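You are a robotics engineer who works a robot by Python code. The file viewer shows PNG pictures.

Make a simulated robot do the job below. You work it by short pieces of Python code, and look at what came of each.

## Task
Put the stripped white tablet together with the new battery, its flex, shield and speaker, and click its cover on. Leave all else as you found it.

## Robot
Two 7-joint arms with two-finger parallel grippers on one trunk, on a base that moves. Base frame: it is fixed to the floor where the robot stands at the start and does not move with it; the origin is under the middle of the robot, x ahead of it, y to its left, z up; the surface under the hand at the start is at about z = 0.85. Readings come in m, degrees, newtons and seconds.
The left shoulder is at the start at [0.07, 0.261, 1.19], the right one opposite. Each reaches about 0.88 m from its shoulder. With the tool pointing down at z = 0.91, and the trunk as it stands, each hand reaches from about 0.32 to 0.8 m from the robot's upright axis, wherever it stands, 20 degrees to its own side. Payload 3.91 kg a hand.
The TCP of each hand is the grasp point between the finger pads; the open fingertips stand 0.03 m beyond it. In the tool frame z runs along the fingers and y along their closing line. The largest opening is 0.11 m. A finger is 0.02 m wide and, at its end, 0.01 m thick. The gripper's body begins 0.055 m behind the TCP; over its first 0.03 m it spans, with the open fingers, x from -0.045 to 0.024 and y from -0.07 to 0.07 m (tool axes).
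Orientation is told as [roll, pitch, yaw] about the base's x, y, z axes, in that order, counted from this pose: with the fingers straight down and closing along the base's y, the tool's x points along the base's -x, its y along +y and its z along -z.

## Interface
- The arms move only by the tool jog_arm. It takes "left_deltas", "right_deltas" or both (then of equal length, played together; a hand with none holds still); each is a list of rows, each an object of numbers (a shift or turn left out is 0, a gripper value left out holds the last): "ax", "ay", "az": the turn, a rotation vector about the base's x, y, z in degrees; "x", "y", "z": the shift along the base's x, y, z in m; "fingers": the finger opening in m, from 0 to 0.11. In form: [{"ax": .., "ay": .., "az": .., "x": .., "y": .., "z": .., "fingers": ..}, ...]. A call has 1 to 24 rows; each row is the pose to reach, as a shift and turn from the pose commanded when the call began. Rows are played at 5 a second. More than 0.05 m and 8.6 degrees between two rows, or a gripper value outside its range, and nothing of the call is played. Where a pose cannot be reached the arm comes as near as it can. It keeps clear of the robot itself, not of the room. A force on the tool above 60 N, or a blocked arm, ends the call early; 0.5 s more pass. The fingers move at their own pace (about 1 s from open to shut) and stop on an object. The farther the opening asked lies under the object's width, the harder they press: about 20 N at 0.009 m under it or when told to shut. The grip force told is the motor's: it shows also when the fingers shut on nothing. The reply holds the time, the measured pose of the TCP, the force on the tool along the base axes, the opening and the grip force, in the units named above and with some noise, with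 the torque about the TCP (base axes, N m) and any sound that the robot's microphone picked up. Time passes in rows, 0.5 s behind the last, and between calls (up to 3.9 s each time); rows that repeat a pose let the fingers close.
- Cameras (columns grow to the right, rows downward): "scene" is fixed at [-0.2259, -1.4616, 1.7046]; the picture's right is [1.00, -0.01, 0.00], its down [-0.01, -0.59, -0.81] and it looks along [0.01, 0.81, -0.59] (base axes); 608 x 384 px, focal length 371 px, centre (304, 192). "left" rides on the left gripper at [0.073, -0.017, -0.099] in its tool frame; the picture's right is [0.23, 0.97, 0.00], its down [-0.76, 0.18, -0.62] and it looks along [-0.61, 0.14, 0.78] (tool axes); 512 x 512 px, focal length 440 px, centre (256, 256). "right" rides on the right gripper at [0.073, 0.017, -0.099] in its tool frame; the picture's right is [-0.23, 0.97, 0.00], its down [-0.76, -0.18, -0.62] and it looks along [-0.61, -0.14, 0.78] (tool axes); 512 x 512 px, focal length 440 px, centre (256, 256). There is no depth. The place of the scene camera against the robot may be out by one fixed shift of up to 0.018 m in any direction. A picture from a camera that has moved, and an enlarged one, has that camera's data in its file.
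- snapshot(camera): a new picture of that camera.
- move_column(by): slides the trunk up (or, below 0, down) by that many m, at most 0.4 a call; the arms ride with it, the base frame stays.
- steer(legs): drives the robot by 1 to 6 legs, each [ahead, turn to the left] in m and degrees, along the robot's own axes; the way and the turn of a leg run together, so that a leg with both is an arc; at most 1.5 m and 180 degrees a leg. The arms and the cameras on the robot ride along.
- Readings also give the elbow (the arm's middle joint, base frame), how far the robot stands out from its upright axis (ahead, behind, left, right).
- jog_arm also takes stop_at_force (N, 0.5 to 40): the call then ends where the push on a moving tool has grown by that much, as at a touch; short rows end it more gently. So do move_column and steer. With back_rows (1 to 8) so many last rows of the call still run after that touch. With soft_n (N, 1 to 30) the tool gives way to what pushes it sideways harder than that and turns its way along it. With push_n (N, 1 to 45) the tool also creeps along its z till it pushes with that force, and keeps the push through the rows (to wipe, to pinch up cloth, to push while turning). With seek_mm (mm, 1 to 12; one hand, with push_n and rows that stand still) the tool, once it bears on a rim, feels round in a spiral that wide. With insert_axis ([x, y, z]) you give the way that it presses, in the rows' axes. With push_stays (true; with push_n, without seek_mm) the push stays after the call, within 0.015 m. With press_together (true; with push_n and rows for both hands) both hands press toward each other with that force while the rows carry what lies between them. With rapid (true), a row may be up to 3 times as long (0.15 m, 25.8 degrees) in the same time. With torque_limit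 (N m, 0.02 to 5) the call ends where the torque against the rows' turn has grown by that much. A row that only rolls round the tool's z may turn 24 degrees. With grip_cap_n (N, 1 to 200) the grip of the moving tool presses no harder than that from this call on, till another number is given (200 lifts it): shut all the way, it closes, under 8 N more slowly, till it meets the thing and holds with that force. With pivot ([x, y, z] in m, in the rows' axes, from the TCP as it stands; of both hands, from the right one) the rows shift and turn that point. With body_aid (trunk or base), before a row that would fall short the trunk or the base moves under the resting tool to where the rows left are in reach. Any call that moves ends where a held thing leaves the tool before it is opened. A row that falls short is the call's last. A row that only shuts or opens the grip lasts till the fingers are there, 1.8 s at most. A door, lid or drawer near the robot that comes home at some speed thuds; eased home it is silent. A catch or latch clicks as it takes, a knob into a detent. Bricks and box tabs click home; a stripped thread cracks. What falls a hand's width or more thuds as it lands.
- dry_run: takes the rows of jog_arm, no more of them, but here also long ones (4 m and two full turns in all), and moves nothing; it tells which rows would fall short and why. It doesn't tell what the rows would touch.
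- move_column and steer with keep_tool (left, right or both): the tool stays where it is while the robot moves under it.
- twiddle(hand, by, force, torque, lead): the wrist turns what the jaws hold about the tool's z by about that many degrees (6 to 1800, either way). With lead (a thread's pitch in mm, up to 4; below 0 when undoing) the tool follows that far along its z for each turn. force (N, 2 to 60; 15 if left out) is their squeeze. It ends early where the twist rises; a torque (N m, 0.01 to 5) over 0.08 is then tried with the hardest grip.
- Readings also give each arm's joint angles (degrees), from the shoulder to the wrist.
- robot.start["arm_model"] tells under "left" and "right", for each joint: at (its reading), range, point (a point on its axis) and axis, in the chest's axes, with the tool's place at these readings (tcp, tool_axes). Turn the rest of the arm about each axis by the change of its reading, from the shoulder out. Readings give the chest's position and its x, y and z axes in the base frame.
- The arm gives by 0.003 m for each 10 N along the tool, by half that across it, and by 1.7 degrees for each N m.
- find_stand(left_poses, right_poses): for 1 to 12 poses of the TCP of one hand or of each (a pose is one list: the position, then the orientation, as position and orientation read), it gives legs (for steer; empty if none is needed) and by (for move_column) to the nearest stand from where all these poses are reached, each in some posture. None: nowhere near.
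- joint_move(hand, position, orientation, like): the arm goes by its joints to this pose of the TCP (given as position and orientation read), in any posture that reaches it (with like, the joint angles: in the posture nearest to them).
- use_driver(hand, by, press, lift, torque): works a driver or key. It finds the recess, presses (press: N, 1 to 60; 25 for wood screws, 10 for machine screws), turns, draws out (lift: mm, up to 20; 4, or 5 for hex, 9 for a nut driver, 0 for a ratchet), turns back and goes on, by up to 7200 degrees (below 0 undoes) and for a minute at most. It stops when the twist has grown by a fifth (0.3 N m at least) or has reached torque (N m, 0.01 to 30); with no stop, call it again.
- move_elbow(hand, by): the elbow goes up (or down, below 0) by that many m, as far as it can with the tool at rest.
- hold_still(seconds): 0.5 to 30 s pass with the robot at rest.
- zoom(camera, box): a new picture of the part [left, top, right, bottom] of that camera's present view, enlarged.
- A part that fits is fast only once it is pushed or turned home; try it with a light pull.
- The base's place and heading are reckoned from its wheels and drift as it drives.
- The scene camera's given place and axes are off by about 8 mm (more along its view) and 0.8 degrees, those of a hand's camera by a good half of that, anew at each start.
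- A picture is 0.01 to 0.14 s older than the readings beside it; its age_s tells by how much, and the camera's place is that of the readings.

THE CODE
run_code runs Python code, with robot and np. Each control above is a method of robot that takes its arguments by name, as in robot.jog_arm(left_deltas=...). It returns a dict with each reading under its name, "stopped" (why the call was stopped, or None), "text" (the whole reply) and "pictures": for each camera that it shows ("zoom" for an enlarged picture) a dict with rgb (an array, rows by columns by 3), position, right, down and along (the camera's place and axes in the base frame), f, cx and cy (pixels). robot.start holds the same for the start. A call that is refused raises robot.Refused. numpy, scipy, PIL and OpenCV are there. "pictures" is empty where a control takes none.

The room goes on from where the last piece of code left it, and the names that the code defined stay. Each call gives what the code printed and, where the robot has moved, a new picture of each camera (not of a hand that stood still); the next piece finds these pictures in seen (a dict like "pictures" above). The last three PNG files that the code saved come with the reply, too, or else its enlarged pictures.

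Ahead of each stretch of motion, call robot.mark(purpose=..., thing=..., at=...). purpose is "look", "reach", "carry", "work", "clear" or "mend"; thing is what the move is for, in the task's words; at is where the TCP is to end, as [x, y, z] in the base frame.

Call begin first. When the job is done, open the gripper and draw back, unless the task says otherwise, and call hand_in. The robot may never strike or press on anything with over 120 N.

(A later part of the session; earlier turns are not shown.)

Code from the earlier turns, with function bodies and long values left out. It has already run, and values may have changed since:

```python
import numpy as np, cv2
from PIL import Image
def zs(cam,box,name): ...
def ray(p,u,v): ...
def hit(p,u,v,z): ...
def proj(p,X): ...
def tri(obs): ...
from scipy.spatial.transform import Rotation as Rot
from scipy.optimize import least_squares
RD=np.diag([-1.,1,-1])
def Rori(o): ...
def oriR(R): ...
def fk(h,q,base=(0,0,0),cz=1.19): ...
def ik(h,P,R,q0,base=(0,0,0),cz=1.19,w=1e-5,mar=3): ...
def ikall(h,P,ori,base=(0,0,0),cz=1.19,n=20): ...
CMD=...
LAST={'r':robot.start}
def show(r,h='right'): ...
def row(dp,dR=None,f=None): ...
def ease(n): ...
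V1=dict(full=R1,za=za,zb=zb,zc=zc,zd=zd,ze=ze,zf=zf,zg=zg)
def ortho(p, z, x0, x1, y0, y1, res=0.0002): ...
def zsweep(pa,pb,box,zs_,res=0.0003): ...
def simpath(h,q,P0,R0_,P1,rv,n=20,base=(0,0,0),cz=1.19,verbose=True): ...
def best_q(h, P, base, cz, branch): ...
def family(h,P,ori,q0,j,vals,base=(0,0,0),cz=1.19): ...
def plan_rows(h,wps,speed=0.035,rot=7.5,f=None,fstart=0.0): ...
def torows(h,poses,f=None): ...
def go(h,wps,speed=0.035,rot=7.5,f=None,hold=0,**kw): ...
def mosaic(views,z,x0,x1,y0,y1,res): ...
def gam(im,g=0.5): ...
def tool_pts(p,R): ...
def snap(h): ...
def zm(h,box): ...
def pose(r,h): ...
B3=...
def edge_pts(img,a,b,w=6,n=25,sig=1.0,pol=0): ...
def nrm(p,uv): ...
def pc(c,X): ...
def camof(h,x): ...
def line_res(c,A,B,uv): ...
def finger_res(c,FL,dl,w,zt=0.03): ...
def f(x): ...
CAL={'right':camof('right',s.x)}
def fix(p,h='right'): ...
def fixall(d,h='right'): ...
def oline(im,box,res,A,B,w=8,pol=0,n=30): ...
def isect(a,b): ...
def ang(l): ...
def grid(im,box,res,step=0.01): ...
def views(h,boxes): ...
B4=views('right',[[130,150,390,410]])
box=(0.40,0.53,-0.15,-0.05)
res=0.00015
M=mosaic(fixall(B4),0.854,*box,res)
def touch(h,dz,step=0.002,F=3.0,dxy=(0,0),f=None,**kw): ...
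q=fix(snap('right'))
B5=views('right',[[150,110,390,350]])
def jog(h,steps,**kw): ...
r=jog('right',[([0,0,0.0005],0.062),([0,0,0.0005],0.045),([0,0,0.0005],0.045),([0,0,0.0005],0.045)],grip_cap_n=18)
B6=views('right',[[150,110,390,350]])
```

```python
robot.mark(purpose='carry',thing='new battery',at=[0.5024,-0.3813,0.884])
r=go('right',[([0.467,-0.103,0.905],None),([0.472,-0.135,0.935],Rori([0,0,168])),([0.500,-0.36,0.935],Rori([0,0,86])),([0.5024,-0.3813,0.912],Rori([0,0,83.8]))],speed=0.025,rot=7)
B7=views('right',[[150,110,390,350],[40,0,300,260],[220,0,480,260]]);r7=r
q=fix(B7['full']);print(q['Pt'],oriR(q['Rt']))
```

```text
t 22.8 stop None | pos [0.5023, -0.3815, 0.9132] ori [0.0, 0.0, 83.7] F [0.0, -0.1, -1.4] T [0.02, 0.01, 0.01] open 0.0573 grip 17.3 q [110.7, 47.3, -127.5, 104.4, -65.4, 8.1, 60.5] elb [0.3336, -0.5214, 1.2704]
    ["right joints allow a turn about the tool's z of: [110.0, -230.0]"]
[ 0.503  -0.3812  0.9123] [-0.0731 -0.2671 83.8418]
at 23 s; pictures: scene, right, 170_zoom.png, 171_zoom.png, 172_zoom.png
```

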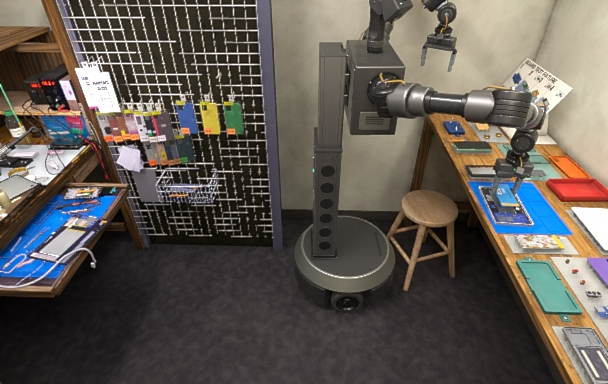

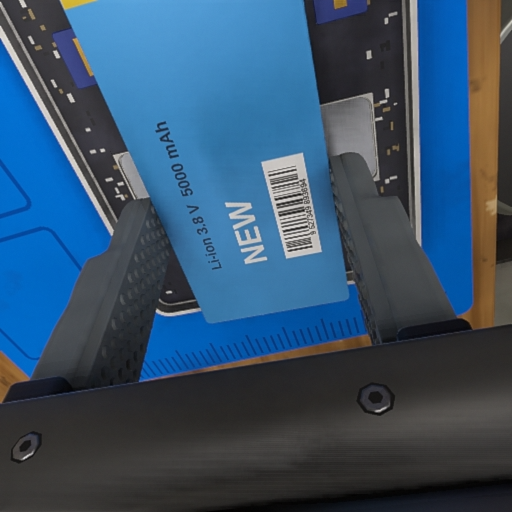

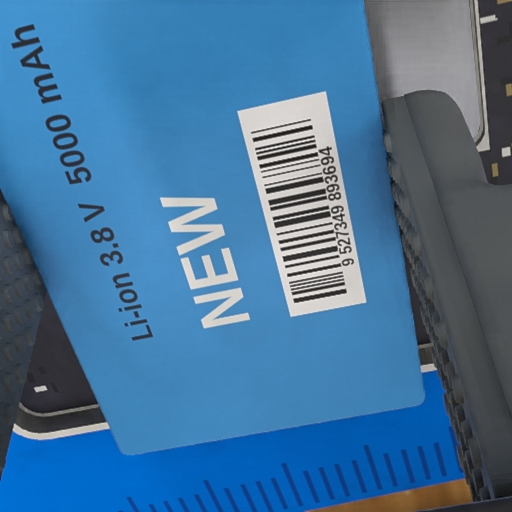

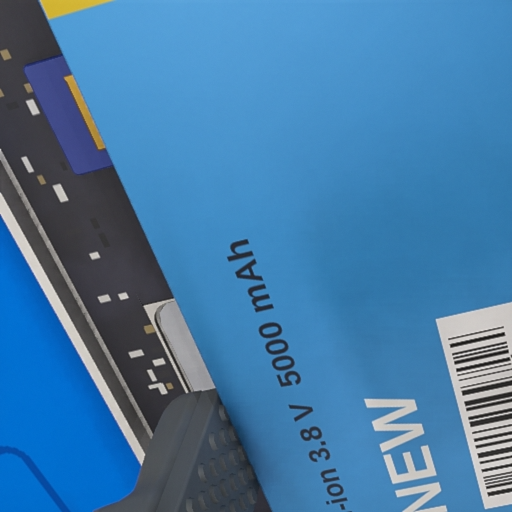

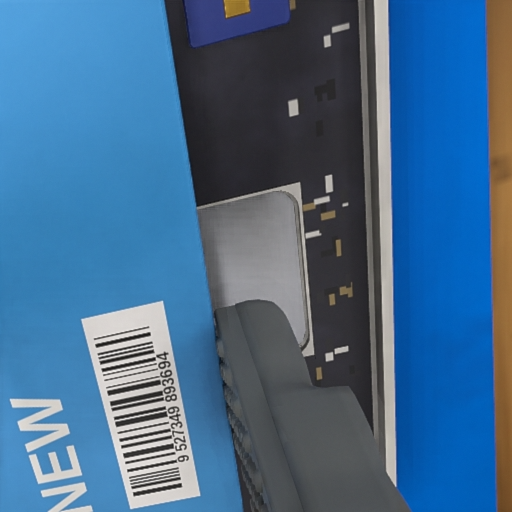

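```python
from scipy.spatial import cKDTree
ZF=0.8555
def specks(p,z,box,res=0.0001):
    im=ortho(p,z,*box,res);q=dict(p);q['rgb']=np.full(p['rgb'].shape,255,np.uint8);valid=ortho(q,z,*box,res)[...,0]>254
    g=cv2.GaussianBlur(im[...,0].astype(np.float32),(0,0),0.8)
    bg=cv2.morphologyEx(g,cv2.MORPH_OPEN,np.ones((31,31),np.uint8))
    t=g-bg;n,lab,st,cen=cv2.connectedComponentsWithStats((t>45).astype(np.uint8));out=[]
    for i in range(1,n):
        x,y,w,h,a=st[i]
        if a<60 or a>1500 or max(w,h)>50: continue
        sl=(slice(max(y-5,0),y+h+5),slice(max(x-5,0),x+w+5))
        if not valid[sl].all(): continue
        m=cv2.dilate((lab[sl]==i).astype(np.uint8),np.ones((7,7),np.uint8))>0
        if np.median(im[sl][~m][:,2])>130: continue
        W=np.clip(t[sl]/np.percentile(t[sl][lab[sl]==i],80),0,1)*m;W[W<0.25]=0
        I,J=np.mgrid[sl[0].start:sl[0].start+W.shape[0],sl[1].start:sl[1].start+W.shape[1]]
        out.append([box[0]+res*(I*W).sum()/W.sum(),box[2]+res*(J*W).sum()/W.sum(),W.sum()*res*res*1e6])
    return np.array(out).reshape(-1,3)
def allspecks(ps,z,box):
    out=np.zeros((0,3))
    for p in sorted(ps,key=lambda p:-p['f']):
        s=specks(p,z,box)
        if len(out) and len(s): s=s[cKDTree(out[:,:2]).query(s[:,:2])[0]>0.0008]
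        out=np.vstack([out,s])
    return out
TB=(0.42,0.585,-0.475,-0.305)
MAP=allspecks([p for p in fixall(V1) if p['f']>1000],ZF,TB);print(len(MAP))
def simfit(A,B,scale=True):
    a=A[:,0]+1j*A[:,1];b=B[:,0]+1j*B[:,1];am,bm=a.mean(),b.mean()
    k=np.sum((b-bm)*np.conj(a-am))/np.sum(abs(a-am)**2)
    if not scale: k/=abs(k)
    return k,bm-k*am
def app(T,P):
    P=np.asarray(P,float);c=T[0]*(P[...,0]+1j*P[...,1])+T[1];return np.stack([c.real,c.imag],-1)
def register(S,T0=(1,0),rad=0.008,MAP_=None):
    Mp=MAP if MAP_ is None else MAP_
    A=app(T0,Mp[:,:2]);tr=cKDTree(A);best=(0,None)
    for s in S:
        for j in tr.query_ball_point(s[:2],rad):
            d=s[:2]-A[j];dist=tr.query(S[:,:2]-d)[0];sc=np.exp(-(dist/0.0009)**2).sum()
            if sc>best[0]: best=(sc,d)
    T=(T0[0],T0[1]+best[1][0]+1j*best[1][1])
    for th in (0.0015,0.001,0.0006,0.0004):
        d,j=cKDTree(app(T,Mp[:,:2])).query(S[:,:2]);k=(d<th)&(np.abs(np.log(S[:,2]/Mp[j,2]))<0.5)
        T=simfit(Mp[j[k],:2],S[k,:2])
    return T,k.sum(),np.sqrt(np.mean(d[k]**2)),Mp[j[k]],S[k]
S=allspecks([p for p in fixall(B7)],ZF,TB);T,n,rms,_,_=register(S);print(len(S),n,rms,abs(T[0]),np.degrees(np.angle(T[0])),app(T,[0.5,-0.38])-[0.5,-0.38])
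box=(0.42,0.59,-0.54,-0.29);res=0.0002
M2=mosaic(fixall(V1),ZF,*box,res)
E={}
for k,(A,B) in dict(n1=((0.4655,-0.452),(0.4715,-0.396)),n2=((0.4758,-0.354),(0.4783,-0.331)),f1=((0.5235,-0.460),(0.5298,-0.403)),f2=((0.5345,-0.361),(0.537,-0.337)),head=((0.468,-0.4587),(0.520,-0.4643)),foot=((0.481,-0.3285),(0.534,-0.3343))).items():
    E[k]=oline(M2,box,res,A,B,w=7,pol={'n1':-1,'n2':-1,'f1':1,'f2':1,'head':1,'foot':-1}[k]*-1);print(k,E[k].ravel(),ang(E[k]))
im=M2.copy()
for l in E.values(): cv2.line(im,*[tuple(int(round(v)) for v in ((P[1]-box[2])/res,(P[0]-box[0])/res)) for P in l],(255,0,0),1)
for P in MAP: cv2.circle(im,(int((P[1]-box[2])/res),int((P[0]-box[0])/res)),2,(255,0,255),-1)
Image.fromarray(grid(im,box,res,0.02)).save('z0.png')
```

```text
59
70 32 5.803142067760405e-05 0.9990851486621337 -0.009802288561970962 [ 0.     -0.0012]
n1 [ 0.465  -0.452   0.471  -0.3959] 83.93154378710484
n2 [ 0.4756 -0.354   0.4781 -0.331 ] 83.55925593448727
f1 [ 0.5223 -0.4599  0.5283 -0.4028] 83.95331632046397
f2 [ 0.5344 -0.361   0.537  -0.337 ] 83.93043382885976
head [ 0.468  -0.4585  0.52   -0.4647] -6.828513911591244
foot [ 0.481  -0.3287  0.534  -0.3343] -6.021131019511124
at 23 s; pictures: z0.png
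```

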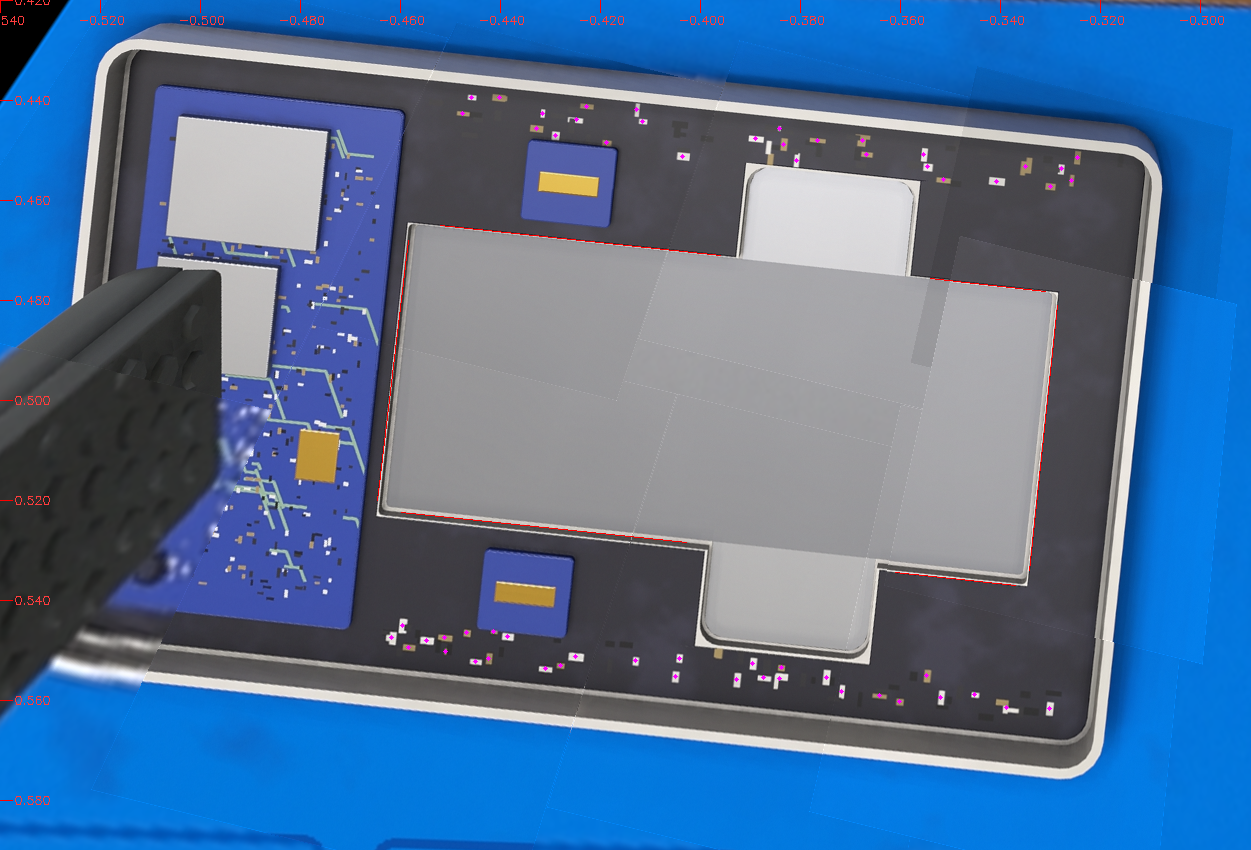

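```python
def intool(p,h='right'):
    """picture in a frame with the TCP at the origin, x = hand's heading, z up"""
    c=CAL[h];R=RD@c[1];q=dict(p);q.update(position=RD@c[0],right=R[:,0],down=R[:,1],along=R[:,2]);return q
def toolall(d,h='right'): return [intool(p,h) for p in d.values() if isinstance(p,dict) and 'rgb' in p]
BAYC=np.array([0.50075,-0.3966]);TA=83.93;U=np.array([np.cos(np.radians(TA)),np.sin(np.radians(TA))]);Vv=np.array([U[1],-U[0]])
def tab(u,v): return BAYC+u*U+v*Vv     # u toward the foot end, v away from the robot
def untab(P): d=np.array(P)[...,:2]-BAYC;return np.stack([d@U,d@Vv],-1)
box=(-0.075,0.06,-0.05,0.05);res=0.000125
for zt in (-0.0260,-0.0270):
    M=mosaic(toolall(B7),zt,*box,res)
    l=oline(M,box,res,(-0.06,0.029),(-0.02,0.029),w=12);l2=oline(M,box,res,(0.03,0.029),(0.046,0.029),w=12)
    rr=oline(M,box,res,(-0.055,-0.029),(-0.02,-0.029),w=12);r2=oline(M,box,res,(0.03,-0.029),(0.046,-0.029),w=12);e=oline(M,box,res,(0.05,-0.025),(0.05,0.025),w=20)
    print(zt,'\n',l.ravel()*1e3,l2.ravel()*1e3,'\n',rr.ravel()*1e3,r2.ravel()*1e3,'\n',e.ravel()*1e3)
Image.fromarray(grid(M,box,res)).save('z0.png')
# bench plane in the tool frame at touch, and the battery's top from parallax
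print(np.array(zsweep(fix(B4[0]),fix(B5[0]),(0.44,0.485,-0.123,-0.078),np.arange(0.848,0.860,0.002),res=0.0002)).tolist())
```

```text
-0.026 
 [-59.9999  29.0574 -20.      28.9794] [29.9999 28.9912 45.999  28.8672] 
 [-54.9922 -29.3841 -20.0066 -28.6745] [ 30.0002 -28.9438  46.     -28.9934] 
 [ 49.8632 -25.      49.8614  25.    ]
-0.027 
 [-59.9998  29.1063 -19.9999  29.0351] [30.0005 29.0587 45.9995 28.9325] 
 [-54.9833 -29.8069 -19.9983 -29.0823] [ 29.999  -29.3576  45.9988 -29.4042] 
 [ 50.8656 -25.0003  50.8805  24.9997]
[[0.848, 0.396, 0.0, -0.6], [0.85, 0.446, 0.0, -0.6], [0.852, 0.521, -0.2, -0.6], [0.854, 0.549, -0.4, -0.4], [0.856, 0.595, -0.4, -0.4], [0.858, 0.64, -0.6, -0.4], [0.86, 0.663, -0.8, -0.4]]
at 23 s; pictures: z0.png
```

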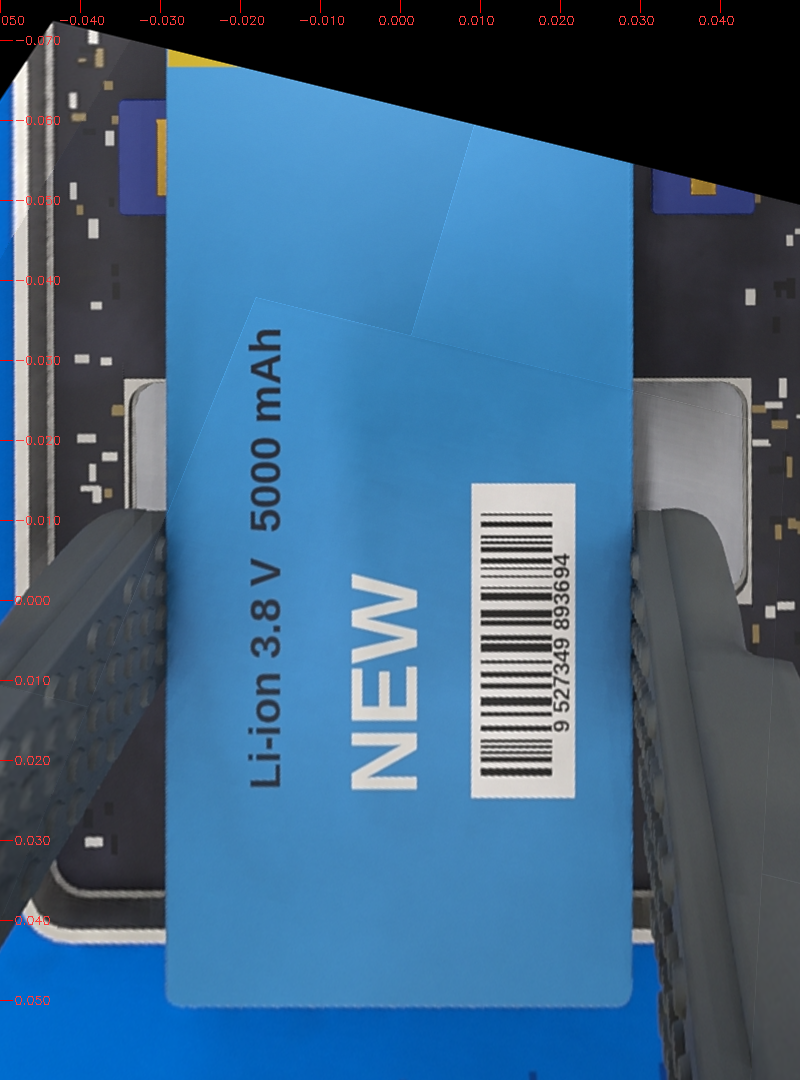

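```python
def locate(V,h='right',T0=(1,0),rad=0.008):
    """hand pose in the tablet map's frame: (u, v) in m, height of the fingertips over the floor, yaw against the tablet"""
    ps=fixall(V,h);z=ZF
    for it in range(2):
        S=allspecks(ps,z,TB);T,n,rms,_,_=register(S,T0,rad);cz=ps[0]['position'][2]
        z=cz-(cz-z)/abs(T[0])
    S=allspecks(ps,z,TB);T,n,rms,A,B=register(S,T0,rad);T=simfit(A[:,:2],B[:,:2],False)
    Pt,Rt=ps[0]['Pt'],ps[0]['Rt'];c=(Pt[0]+1j*Pt[1]-T[1])/T[0];uv=untab([c.real,c.imag]);dth=np.degrees(np.angle(T[0]))
    yaw=oriR(Rt)[2]-dth-TA
    print(f'n {n} rms {rms*1e3:.2f} floor z {z:.4f} | TCP u {uv[0]*1e3:.2f} v {uv[1]*1e3:.2f} tip over floor {(Pt[2]-0.03-z)*1e3:.2f} yaw {yaw:.2f} tilt {oriR(Rt)[:2]}')
    return dict(T=T,z=z,uv=uv,yaw=yaw,h=Pt[2]-0.03-z,Pt=Pt,dth=dth)
def duv(loc,u,v):
    d=(np.array([u,v])-loc['uv']);w=d[0]*U+d[1]*Vv;c=loc['T'][0]*(w[0]+1j*w[1]);return np.array([c.real,c.imag])
def yawed(h,d): return Rot.from_euler('z',d,degrees=True).as_matrix()@CMD[h][1]
loc=locate(B7)
d=duv(loc,0.0152,0.0)
r=go('right',[(CMD['right'][0]+[d[0],d[1],0.003-loc['h']],yawed('right',-loc['yaw']))],speed=0.008,hold=1)
B8=views('right',[[150,110,390,350],[0,0,260,260],[250,0,510,260]]);loc=locate(B8)
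```

```text
n 32 rms 0.06 floor z 0.8554 | TCP u 16.67 v 0.44 tip over floor 26.91 yaw -0.08 tilt [-0.0731 -0.2671]
t 23.7 stop None | pos [0.5021, -0.3829, 0.8888] ori [0.0, -0.1, 83.7] F [0.0, -0.5, -0.5] T [-0.01, 0.01, -0.02] open 0.0573 grip 17.5 q [107.0, 47.5, -126.2, 103.1, -64.6, 5.9, 59.4] elb [0.3375, -0.5212, 1.2506]
    ["right joints allow a turn about the tool's z of: [110.0, -230.0]"]
n 28 rms 0.10 floor z 0.8539 | TCP u 15.62 v 1.32 tip over floor 3.14 yaw -0.08 tilt [-0.0623 -0.0749]
at 24 s; pictures: scene, right, 176_zoom.png, 177_zoom.png, 178_zoom.png
```

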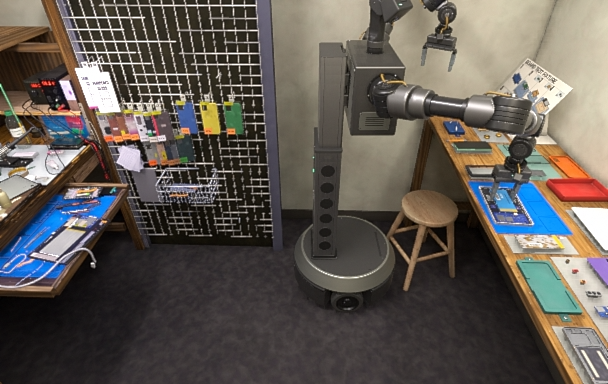

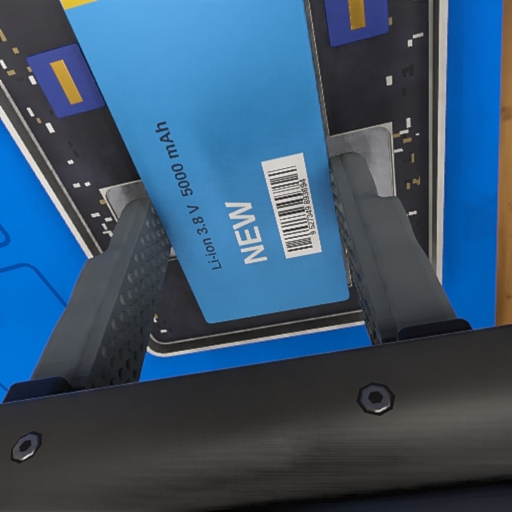

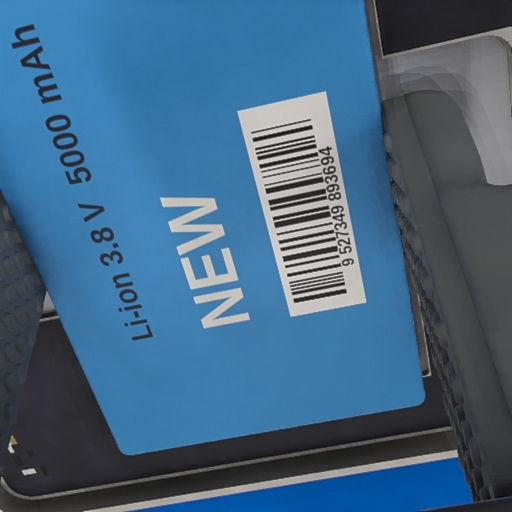

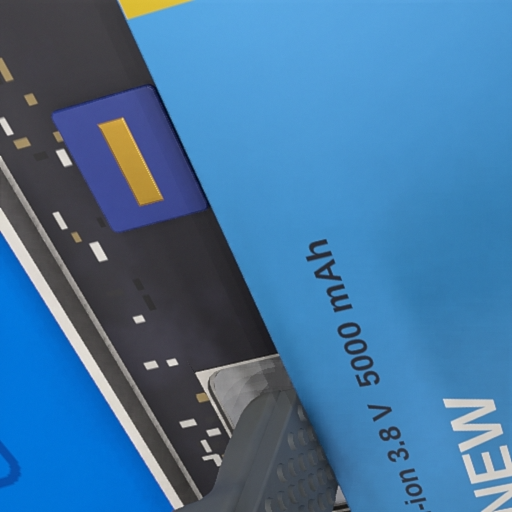

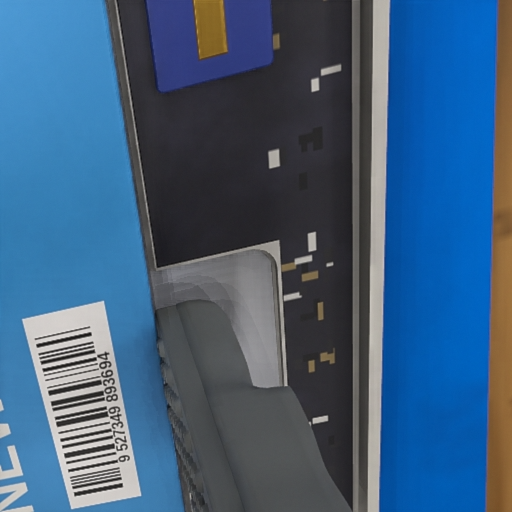

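```python
d=duv(loc,0.0152,0.0)
r=jog('right',[([d[0],d[1],-0.0015],None),([d[0],d[1],-0.0015],None)])
B9=views('right',[[150,110,390,350],[0,0,260,260],[250,0,510,260]]);loc=locate(B9)
def pnp(V,loc,h='right'):
    ps=fixall(V,h);S=allspecks(ps,loc['z'],TB);T,n,rms,A,B=register(S,loc['T'],0.002)
    p=ps[0];Rc=np.array([p['right'],p['down'],p['along']]).T
    d=(np.c_[B[:,:2],np.full(len(B),loc['z'])]-p['position'])@Rc;uv=d[:,:2]/d[:,2:]
    X=np.c_[untab(A)[:,0],-untab(A)[:,1],np.zeros(len(A))]
    def f(x):
        Rt=Rori(x[3:]);c=(x[:3]*1e-3+Rt@CAL[h][0],Rt@CAL[h][1]);return ((pc(c,X)-uv)*2000).ravel()
    s=least_squares(f,np.r_[loc['uv'][0]*1e3,-loc['uv'][1]*1e3,loc['h']*1e3+30,0,0,loc['yaw']],loss='soft_l1')
    print('pnp u %.2f v %.2f tip %.2f'%(s.x[0],-s.x[1],s.x[2]-30),'ori',s.x[3:],'res',s.fun.std().round(2));return s.x
pnp(B9,loc);pnp(B7,locate(B7));
Image.fromarray(B9[0]['rgb']).save('z0.png')
```

```text
t 24.3 stop None | pos [0.5024, -0.3847, 0.8864] ori [0.0, -0.1, 83.7] F [-0.1, -0.4, -0.7] T [-0.02, 0.0, -0.01] open 0.0573 grip 17.2 q [106.8, 47.8, -126.3, 103.2, -64.4, 5.7, 59.3] elb [0.3345, -0.5243, 1.2515]
    ["right joints allow a turn about the tool's z of: [110.0, -230.0]"]
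n 26 rms 0.06 floor z 0.8555 | TCP u 14.16 v 0.18 tip over floor 1.38 yaw -0.03 tilt [-0.0605 -0.1511]
pnp u 14.18 v 0.11 tip 1.34 ori [-0.1523 -0.1426 -0.0627] res 0.49
n 32 rms 0.06 floor z 0.8554 | TCP u 16.67 v 0.44 tip over floor 26.91 yaw -0.08 tilt [-0.0731 -0.2671]
pnp u 16.81 v 0.39 tip 26.85 ori [-0.1091 -0.1442 -0.0997] res 0.42
at 24 s; pictures: scene, z0.png
```

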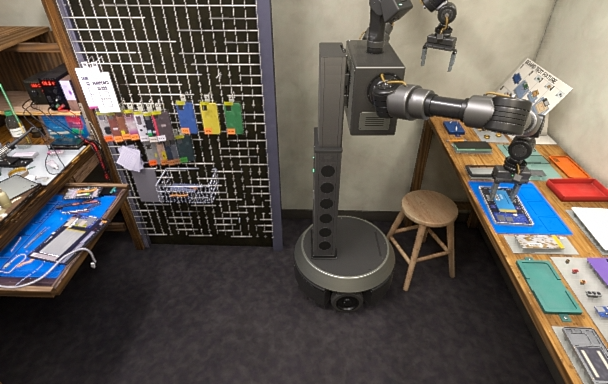

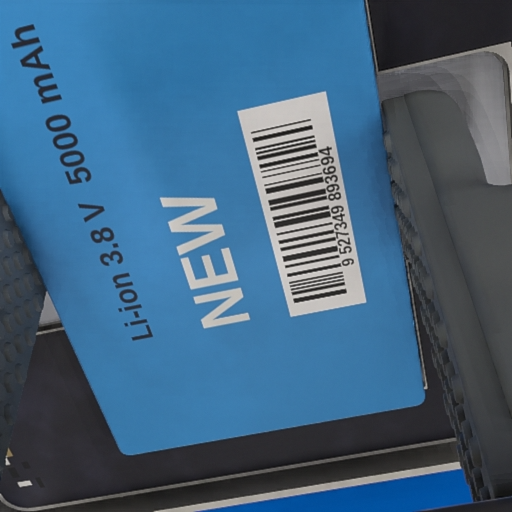

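```python
d=duv(loc,0.0151,0.0)
r=touch('right',-0.007,step=0.0008,F=4,dxy=d)
B10=views('right',[[150,110,390,350],[0,0,260,260],[250,0,510,260]]);loc=locate(B10);pnp(B10,loc)
Image.fromarray(B10[0]['rgb']).save('z0.png')
```

```text
t 26.0 stop stopped in row 6 (right hand): the force on the tool changed by as much as was asked; the commanded pose now lies on the row's line, as far along as the tool got | pos [0.5007, -0.3815, 0.885] ori [0.2, 0.0, 83.9] F [1.1, -0.2, -0.8] T [-0.19, 0.02, 0.13] open 0.0573 grip 17.5 q [106.5, 47.6, -126.2, 103.4, -64.4, 5.5, 59.5] elb [0.3384, -0.5225, 1.2492]
    ["right joints allow a turn about the tool's z of: [110.0, -230.0]", 'heard: snap', "stopped in row 6 (right hand): the force on the tool changed by as much as was asked; the commanded pose now lies on the row's line, as far along as the tool got"]
n 26 rms 0.09 floor z 0.8566 | TCP u 15.11 v -0.16 tip over floor -0.99 yaw -0.05 tilt [-0.1099 -0.0601]
pnp u 15.08 v -0.08 tip -0.93 ori [ 0.0027 -0.0593 -0.0019] res 0.93
at 26 s; pictures: scene, z0.png
```

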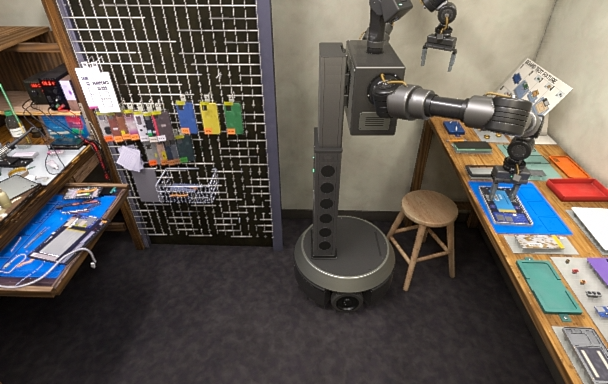

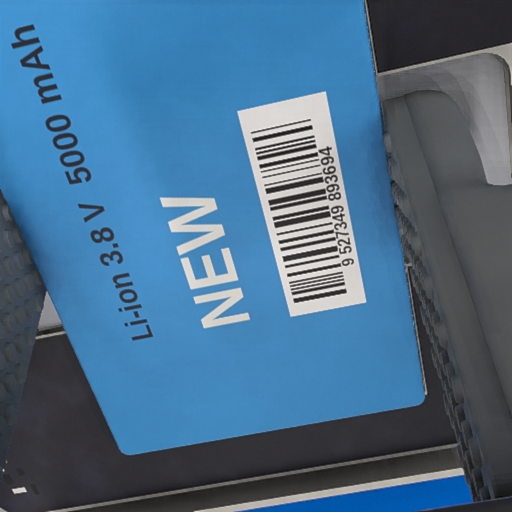

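```python
robot.mark(purpose='work',thing='new battery',at=[0.5012,-0.3815,0.883])
r=touch('right',-0.005,step=0.0008,F=9)
B11=views('right',[[150,110,390,350],[0,0,260,260],[250,0,510,260]]);loc=locate(B11);pnp(B11,loc)
Image.fromarray(B11[0]['rgb']).save('z0.png')
```

```text
t 27.9 stop stopped in row 6 (right hand): the force on the tool changed by as much as was asked; the commanded pose now lies on the row's line, as far along as the tool got | pos [0.5006, -0.3815, 0.885] ori [0.1, 0.1, 83.8] F [1.4, -0.1, 0.5] T [-0.05, 0.09, 0.05] open 0.0573 grip 17.0 q [106.3, 47.6, -126.0, 103.2, -64.5, 5.4, 59.5] elb [0.3384, -0.5225, 1.2492]
    ["right joints allow a turn about the tool's z of: [110.0, -230.0]", "stopped in row 6 (right hand): the force on the tool changed by as much as was asked; the commanded pose now lies on the row's line, as far along as the tool got"]
n 26 rms 0.09 floor z 0.8566 | TCP u 15.10 v -0.13 tip over floor -0.96 yaw -0.03 tilt [-0.0817 -0.0642]
pnp u 15.08 v -0.09 tip -0.93 ori [-0.0079 -0.0564  0.0072] res 0.93
at 28 s; pictures: scene, z0.png
```

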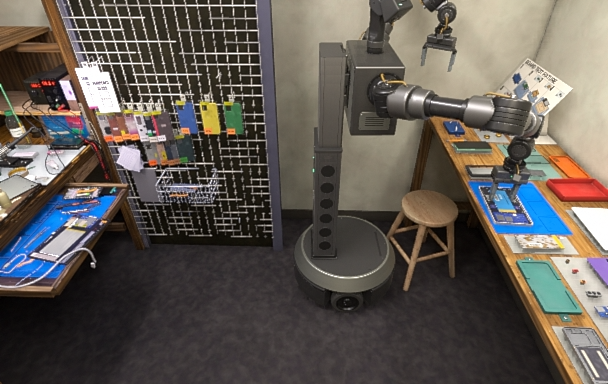

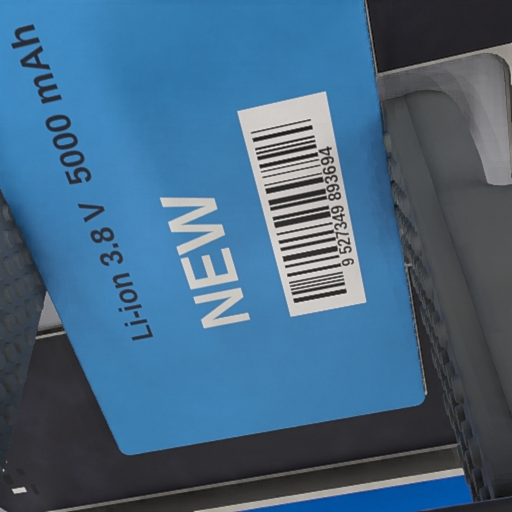

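```python
robot.mark(purpose='clear',thing='new battery',at=[0.5006,-0.3815,0.91])
r=jog('right',[([0,0,0],0.066),([0,0,0],0.066),([0,0,0.001],0.066),([0,0,0.012],0.066),([0,0,0.026],0.066)])
P=tab(-0.068,0.010)
robot.mark(purpose='reach',thing='battery plug',at=[P[0],P[1],0.915])
r=go('right',[([P[0],P[1],0.918],None)],speed=0.025,f=0.066)
B12=views('right',[[150,60,350,260],[0,0,260,260],[250,0,510,260],[130,130,390,390]]);loc=locate(B12)
box=(0.42,0.59,-0.54,-0.33);res=0.00015
Image.fromarray(grid(mosaic(fixall(B12),loc['z']+0.002,*box,res),box,res,0.02)).save('z0.png')
Image.fromarray(B12[0]['rgb']).save('z1.png')
```

```text
t 29.6 stop None | pos [0.4998, -0.3825, 0.9115] ori [0.0, 0.1, 83.8] F [-0.9, -1.0, 0.0] T [0.03, -0.02, -0.03] open 0.0663 grip 0.0 q [109.4, 48.4, -124.9, 104.7, -67.4, 7.5, 60.1] elb [0.33, -0.525, 1.2653]
    ["right joints allow a turn about the tool's z of: [110.0, -230.0]"]
t 30.8 stop None | pos [0.5033, -0.4659, 0.9178] ori [0.1, -0.1, 83.9] F [0.2, 0.6, 0.2] T [0.0, -0.02, -0.02] open 0.0663 grip 0.1 q [112.4, 54.8, -128.7, 96.1, -68.7, 10.6, 45.1] elb [0.2984, -0.5541, 1.2629]
    ["right joints allow a turn about the tool's z of: [130.0, -220.0]"]
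n 33 rms 0.06 floor z 0.8538 | TCP u -66.97 v 11.60 tip over floor 32.60 yaw 0.03 tilt [ 0.1046 -0.1403]
at 31 s; pictures: scene, right, z0.png, z1.png
```

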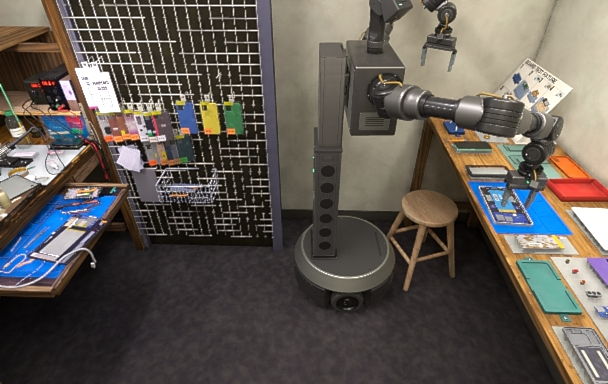

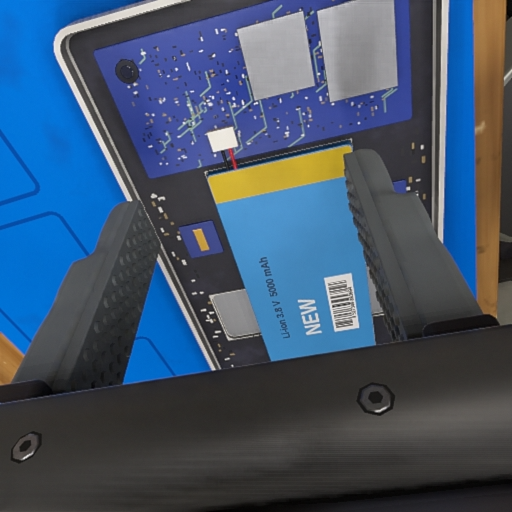

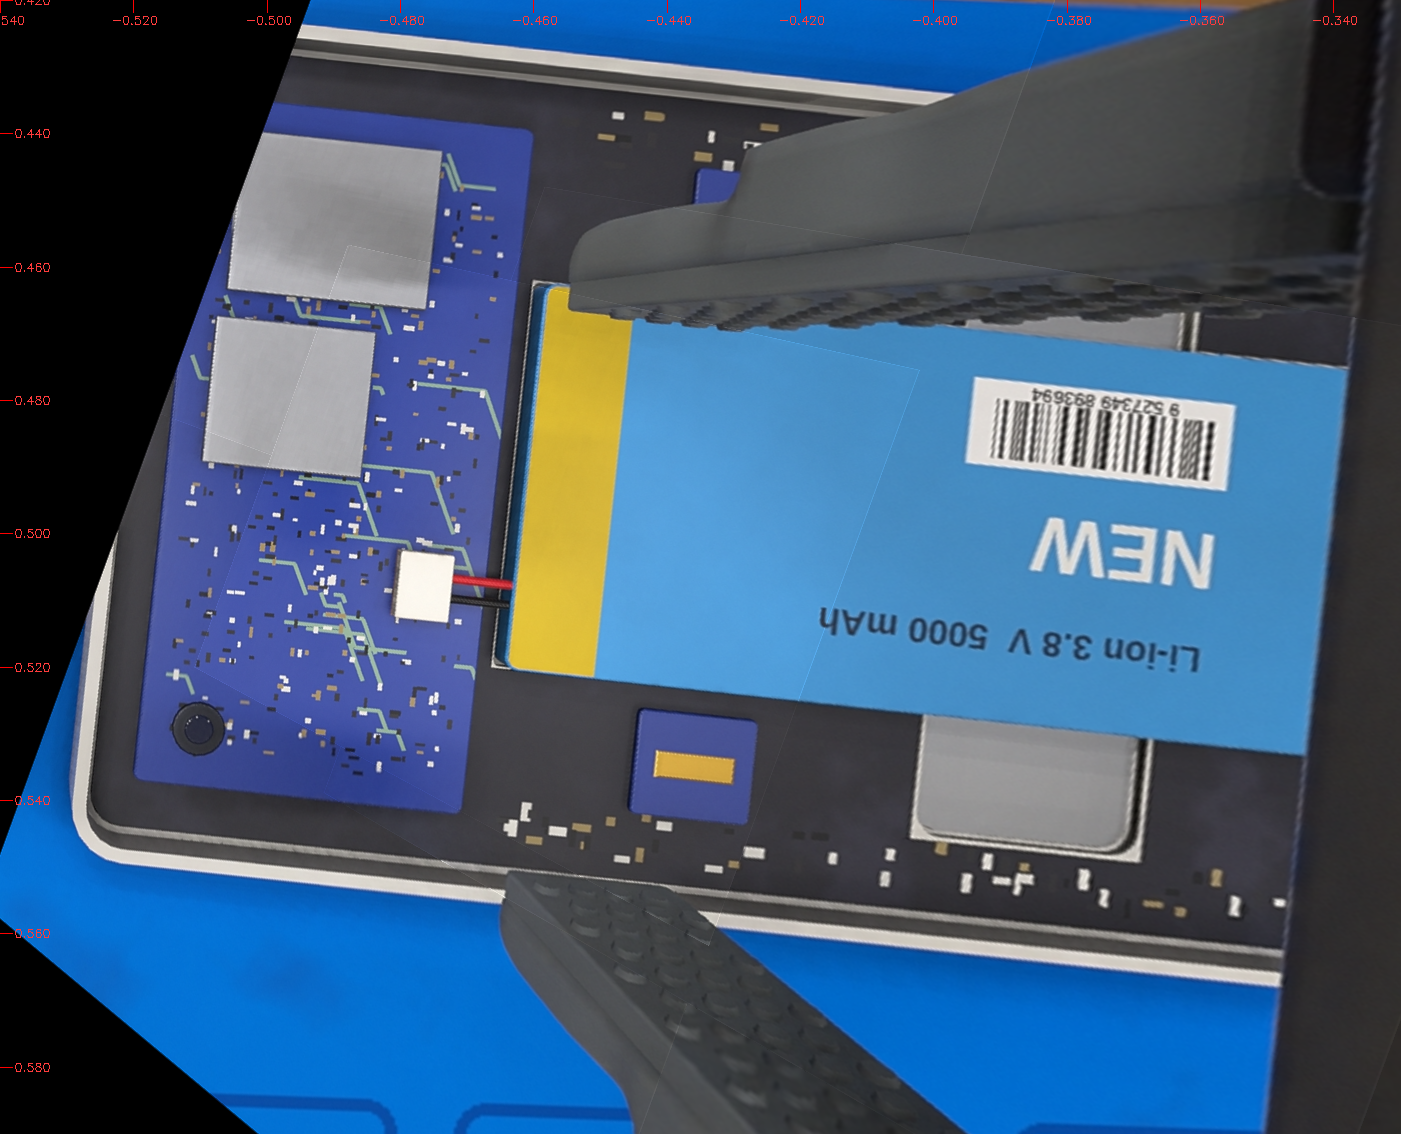

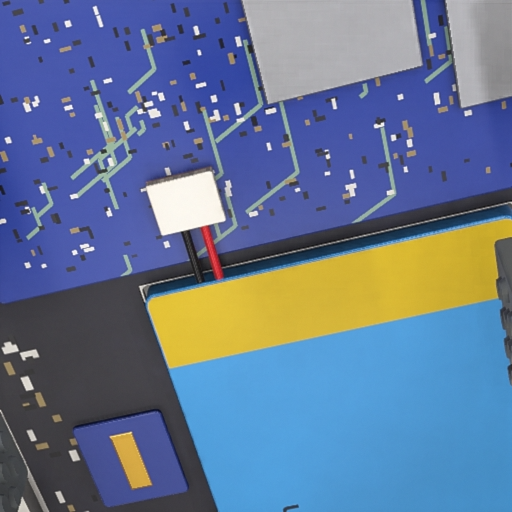

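```python
def tabviews(V,x,h='right'):
    """pictures placed in the tablet's frame (X=u, Y=-v, Z over the floor), x from pnp"""
    Rt=Rori(x[3:]);c=CAL[h];R=Rt@c[1];out=[]
    for p in V.values():
        if isinstance(p,dict) and 'rgb' in p:
            q=dict(p);q.update(position=x[:3]*1e-3+Rt@c[0],right=R[:,0],down=R[:,1],along=R[:,2]);out.append(q)
    return out
B12[4]=zm('right',[180,100,266,186]);B12[5]=zm('right',[160,195,246,281]);B12[6]=zm('right',[40,0,200,160]);B12[7]=zm('right',[200,30,340,170])
x12=pnp(B12,loc);T12=tabviews(B12,x12)
l1=locate(V1);x1=pnp(V1,l1);T1=tabviews(V1,x1);T9=tabviews(B9,pnp(B9,locate(B9)))
def hsweep(Va,Vb,box,hs,res=0.00005):
    out=[]
    for z in hs:
        A=cv2.cvtColor(mosaic(Va,z,*box,res),cv2.COLOR_RGB2GRAY).astype(np.float32);B=cv2.cvtColor(mosaic(Vb,z,*box,res),cv2.COLOR_RGB2GRAY).astype(np.float32)
        out.append((round(z*1e3,2),round(float(np.corrcoef(A.ravel(),B.ravel())[0,1]),3)))
    return sorted(out,key=lambda t:-t[1])[:2]
hs=np.arange(-0.002,0.004,0.0002)
print('gold bar',hsweep(T1,T12,(-0.043,-0.027,-0.044,-0.037),hs))
print('board',hsweep(T1,T12,(-0.085,-0.070,-0.040,-0.026),hs))
print('chip',hsweep(T1,T12,(-0.095,-0.080,0.005,0.035),hs))
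box=(-0.135,-0.02,-0.065,0.065);res=0.000125
Image.fromarray(np.hstack([grid(mosaic(T12,0.001,*box,res),box,res),grid(mosaic(T1,0.001,*box,res),box,res)])).save('z0.png')
Image.fromarray(np.hstack([B12[4]['rgb'],B12[5]['rgb']])).save('z1.png')
```

```text
pnp u -66.95 v 11.38 tip 32.53 ori [-0.0368 -0.1347 -0.0265] res 0.27
n 59 rms 0.00 floor z 0.8555 | TCP u 35.14 v -96.23 tip over floor 144.26 yaw -83.90 tilt [-0.119  -0.0972]
pnp u 35.16 v -96.24 tip 144.25 ori [ -0.1191  -0.0991 -83.9026] res 0.0
n 26 rms 0.06 floor z 0.8555 | TCP u 14.16 v 0.18 tip over floor 1.38 yaw -0.03 tilt [-0.0605 -0.1511]
pnp u 14.18 v 0.11 tip 1.34 ori [-0.1523 -0.1426 -0.0627] res 0.49
gold bar [(np.float64(0.8), 0.863), (np.float64(1.0), 0.856)]
board [(np.float64(1.2), 0.942), (np.float64(1.0), 0.88)]
chip [(np.float64(2.4), 0.828), (np.float64(2.2), 0.821)]
at 31 s; pictures: z1.png
```

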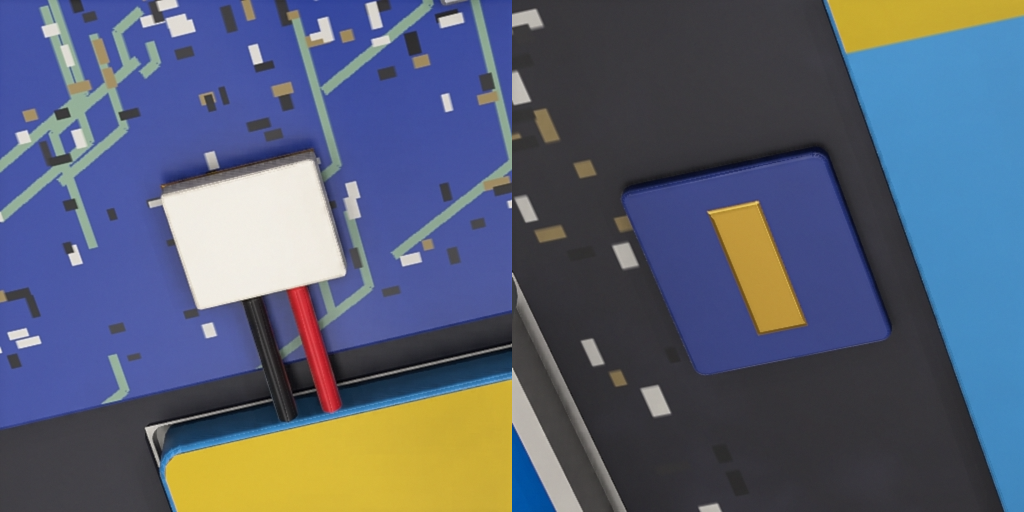

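```python
box=(-0.125,-0.02,-0.06,0.06);res=0.00016
Image.fromarray(np.hstack([grid(mosaic(T12,0.0012,*box,res),box,res),grid(mosaic(T1,0.0012,*box,res),box,res)])).save('z0.png')
def blob(ps,z,box,test,res=0.00005):
    M=mosaic(ps,z,*box,res).astype(int);m=test(M).astype(np.uint8);m=cv2.morphologyEx(m,cv2.MORPH_OPEN,np.ones((7,7),np.uint8))
    n,lab,st,cen=cv2.connectedComponentsWithStats(m);i=1+st[1:,4].argmax();I,J=np.nonzero(lab==i)
    (cy,cx),(w,h),a=cv2.minAreaRect(np.c_[J,I].astype(np.float32))
    if a>45: a-=90;w,h=h,w
    if a<-45: a+=90;w,h=h,w
    return np.array([(box[0]+cx*res)*1e3,(box[2]+cy*res)*1e3,h*res*1e3,w*res*1e3,-a])
gold=lambda M:(M[...,0]>130)&(M[...,0]-M[...,2]>60)
print('socket',blob(T1,0.0014,(-0.086,-0.070,-0.026,-0.010),gold))
for Vn in (T1,T9,T12): print('far bar',blob(Vn,0.0011,(-0.045,-0.025,-0.047,-0.035),gold))
print('near bar',blob(T1,0.0011,(-0.045,-0.025,0.035,0.047),gold))
print('plug',blob(T12,0.003,(-0.086,-0.070,-0.026,-0.010),lambda M:M.min(2)>190))
```

```text
socket [-77.825 -17.8     7.85    9.8    -0.   ]
far bar [-33.9   -41.025  11.7     3.65   -0.   ]
far bar [-33.925 -41.     11.75    3.8    -0.   ]
far bar [-33.95  -41.025  11.7     3.75   -0.   ]
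near bar [-33.925  41.1    11.75    3.8    -0.   ]
plug [-78.025 -17.85    7.85    9.8    -0.   ]
at 31 s; pictures: z0.png
```

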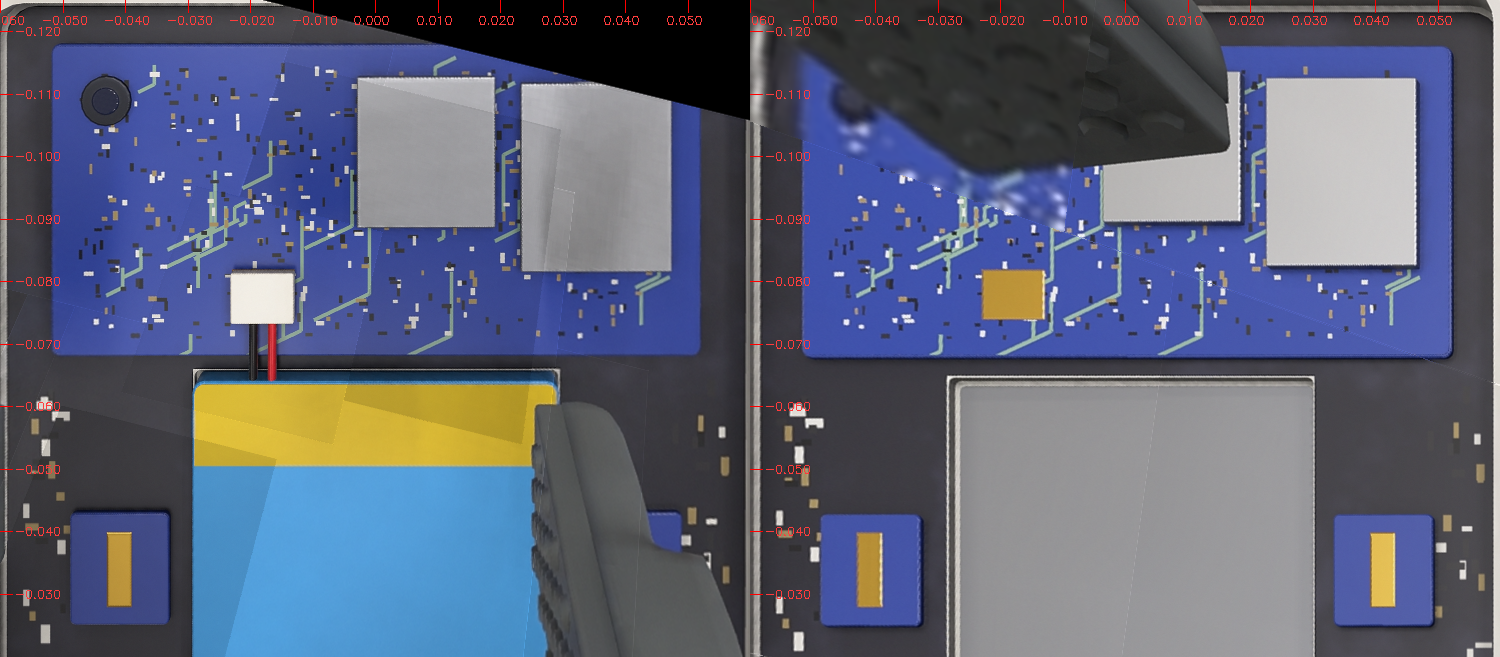

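```python
d=duv(loc,-0.078,0.018)
tgt=CMD['right'][0]+[d[0],d[1],0.009-loc['h']]
robot.mark(purpose='work',thing='battery plug',at=(tgt-[0,0,0.006]).tolist())
r=go('right',[(tgt,None)],speed=0.006,f=0.0)
r=touch('right',-0.010,step=0.001,F=8)
B13=views('right',[[0,0,260,260],[250,0,510,260],[130,130,390,390]]);loc=locate(B13);pnp(B13,loc)
```

```text
t 32.2 stop None | pos [0.5085, -0.4762, 0.8945] ori [0.0, -0.2, 83.9] F [-0.6, -0.1, 0.3] T [0.03, -0.03, 0.0] open 0.0125 grip 0.3 q [107.4, 55.3, -126.5, 92.1, -67.4, 9.2, 41.6] elb [0.2994, -0.5531, 1.2443]
    ["right joints allow a turn about the tool's z of: [130.0, -220.0]"]
t 35.0 stop stopped in row 10 (right hand): the force on the tool changed by as much as was asked; the commanded pose now lies on the row's line, as far along as the tool got | pos [0.5074, -0.4773, 0.8894] ori [-0.1, -0.2, 83.8] F [0.1, -0.2, 1.5] T [0.0, -0.02, 0.02] open 0.0 grip 0.3 q [106.6, 55.3, -126.3, 91.9, -67.0, 8.8, 41.5] elb [0.3022, -0.557, 1.2413]
    ["right joints allow a turn about the tool's z of: [130.0, -220.0]", "stopped in row 10 (right hand): the force on the tool changed by as much as was asked; the commanded pose now lies on the row's line, as far along as the tool got"]
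n 17 rms 0.08 floor z 0.8546 | TCP u -78.20 v 18.46 tip over floor 3.47 yaw -0.03 tilt [-0.2223 -0.2871]
pnp u -78.20 v 18.65 tip 3.42 ori [-0.0866 -0.2904  0.0757] res 0.58
at 35 s; pictures: scene, right, 213_zoom.png, 214_zoom.png, 215_zoom.png
```

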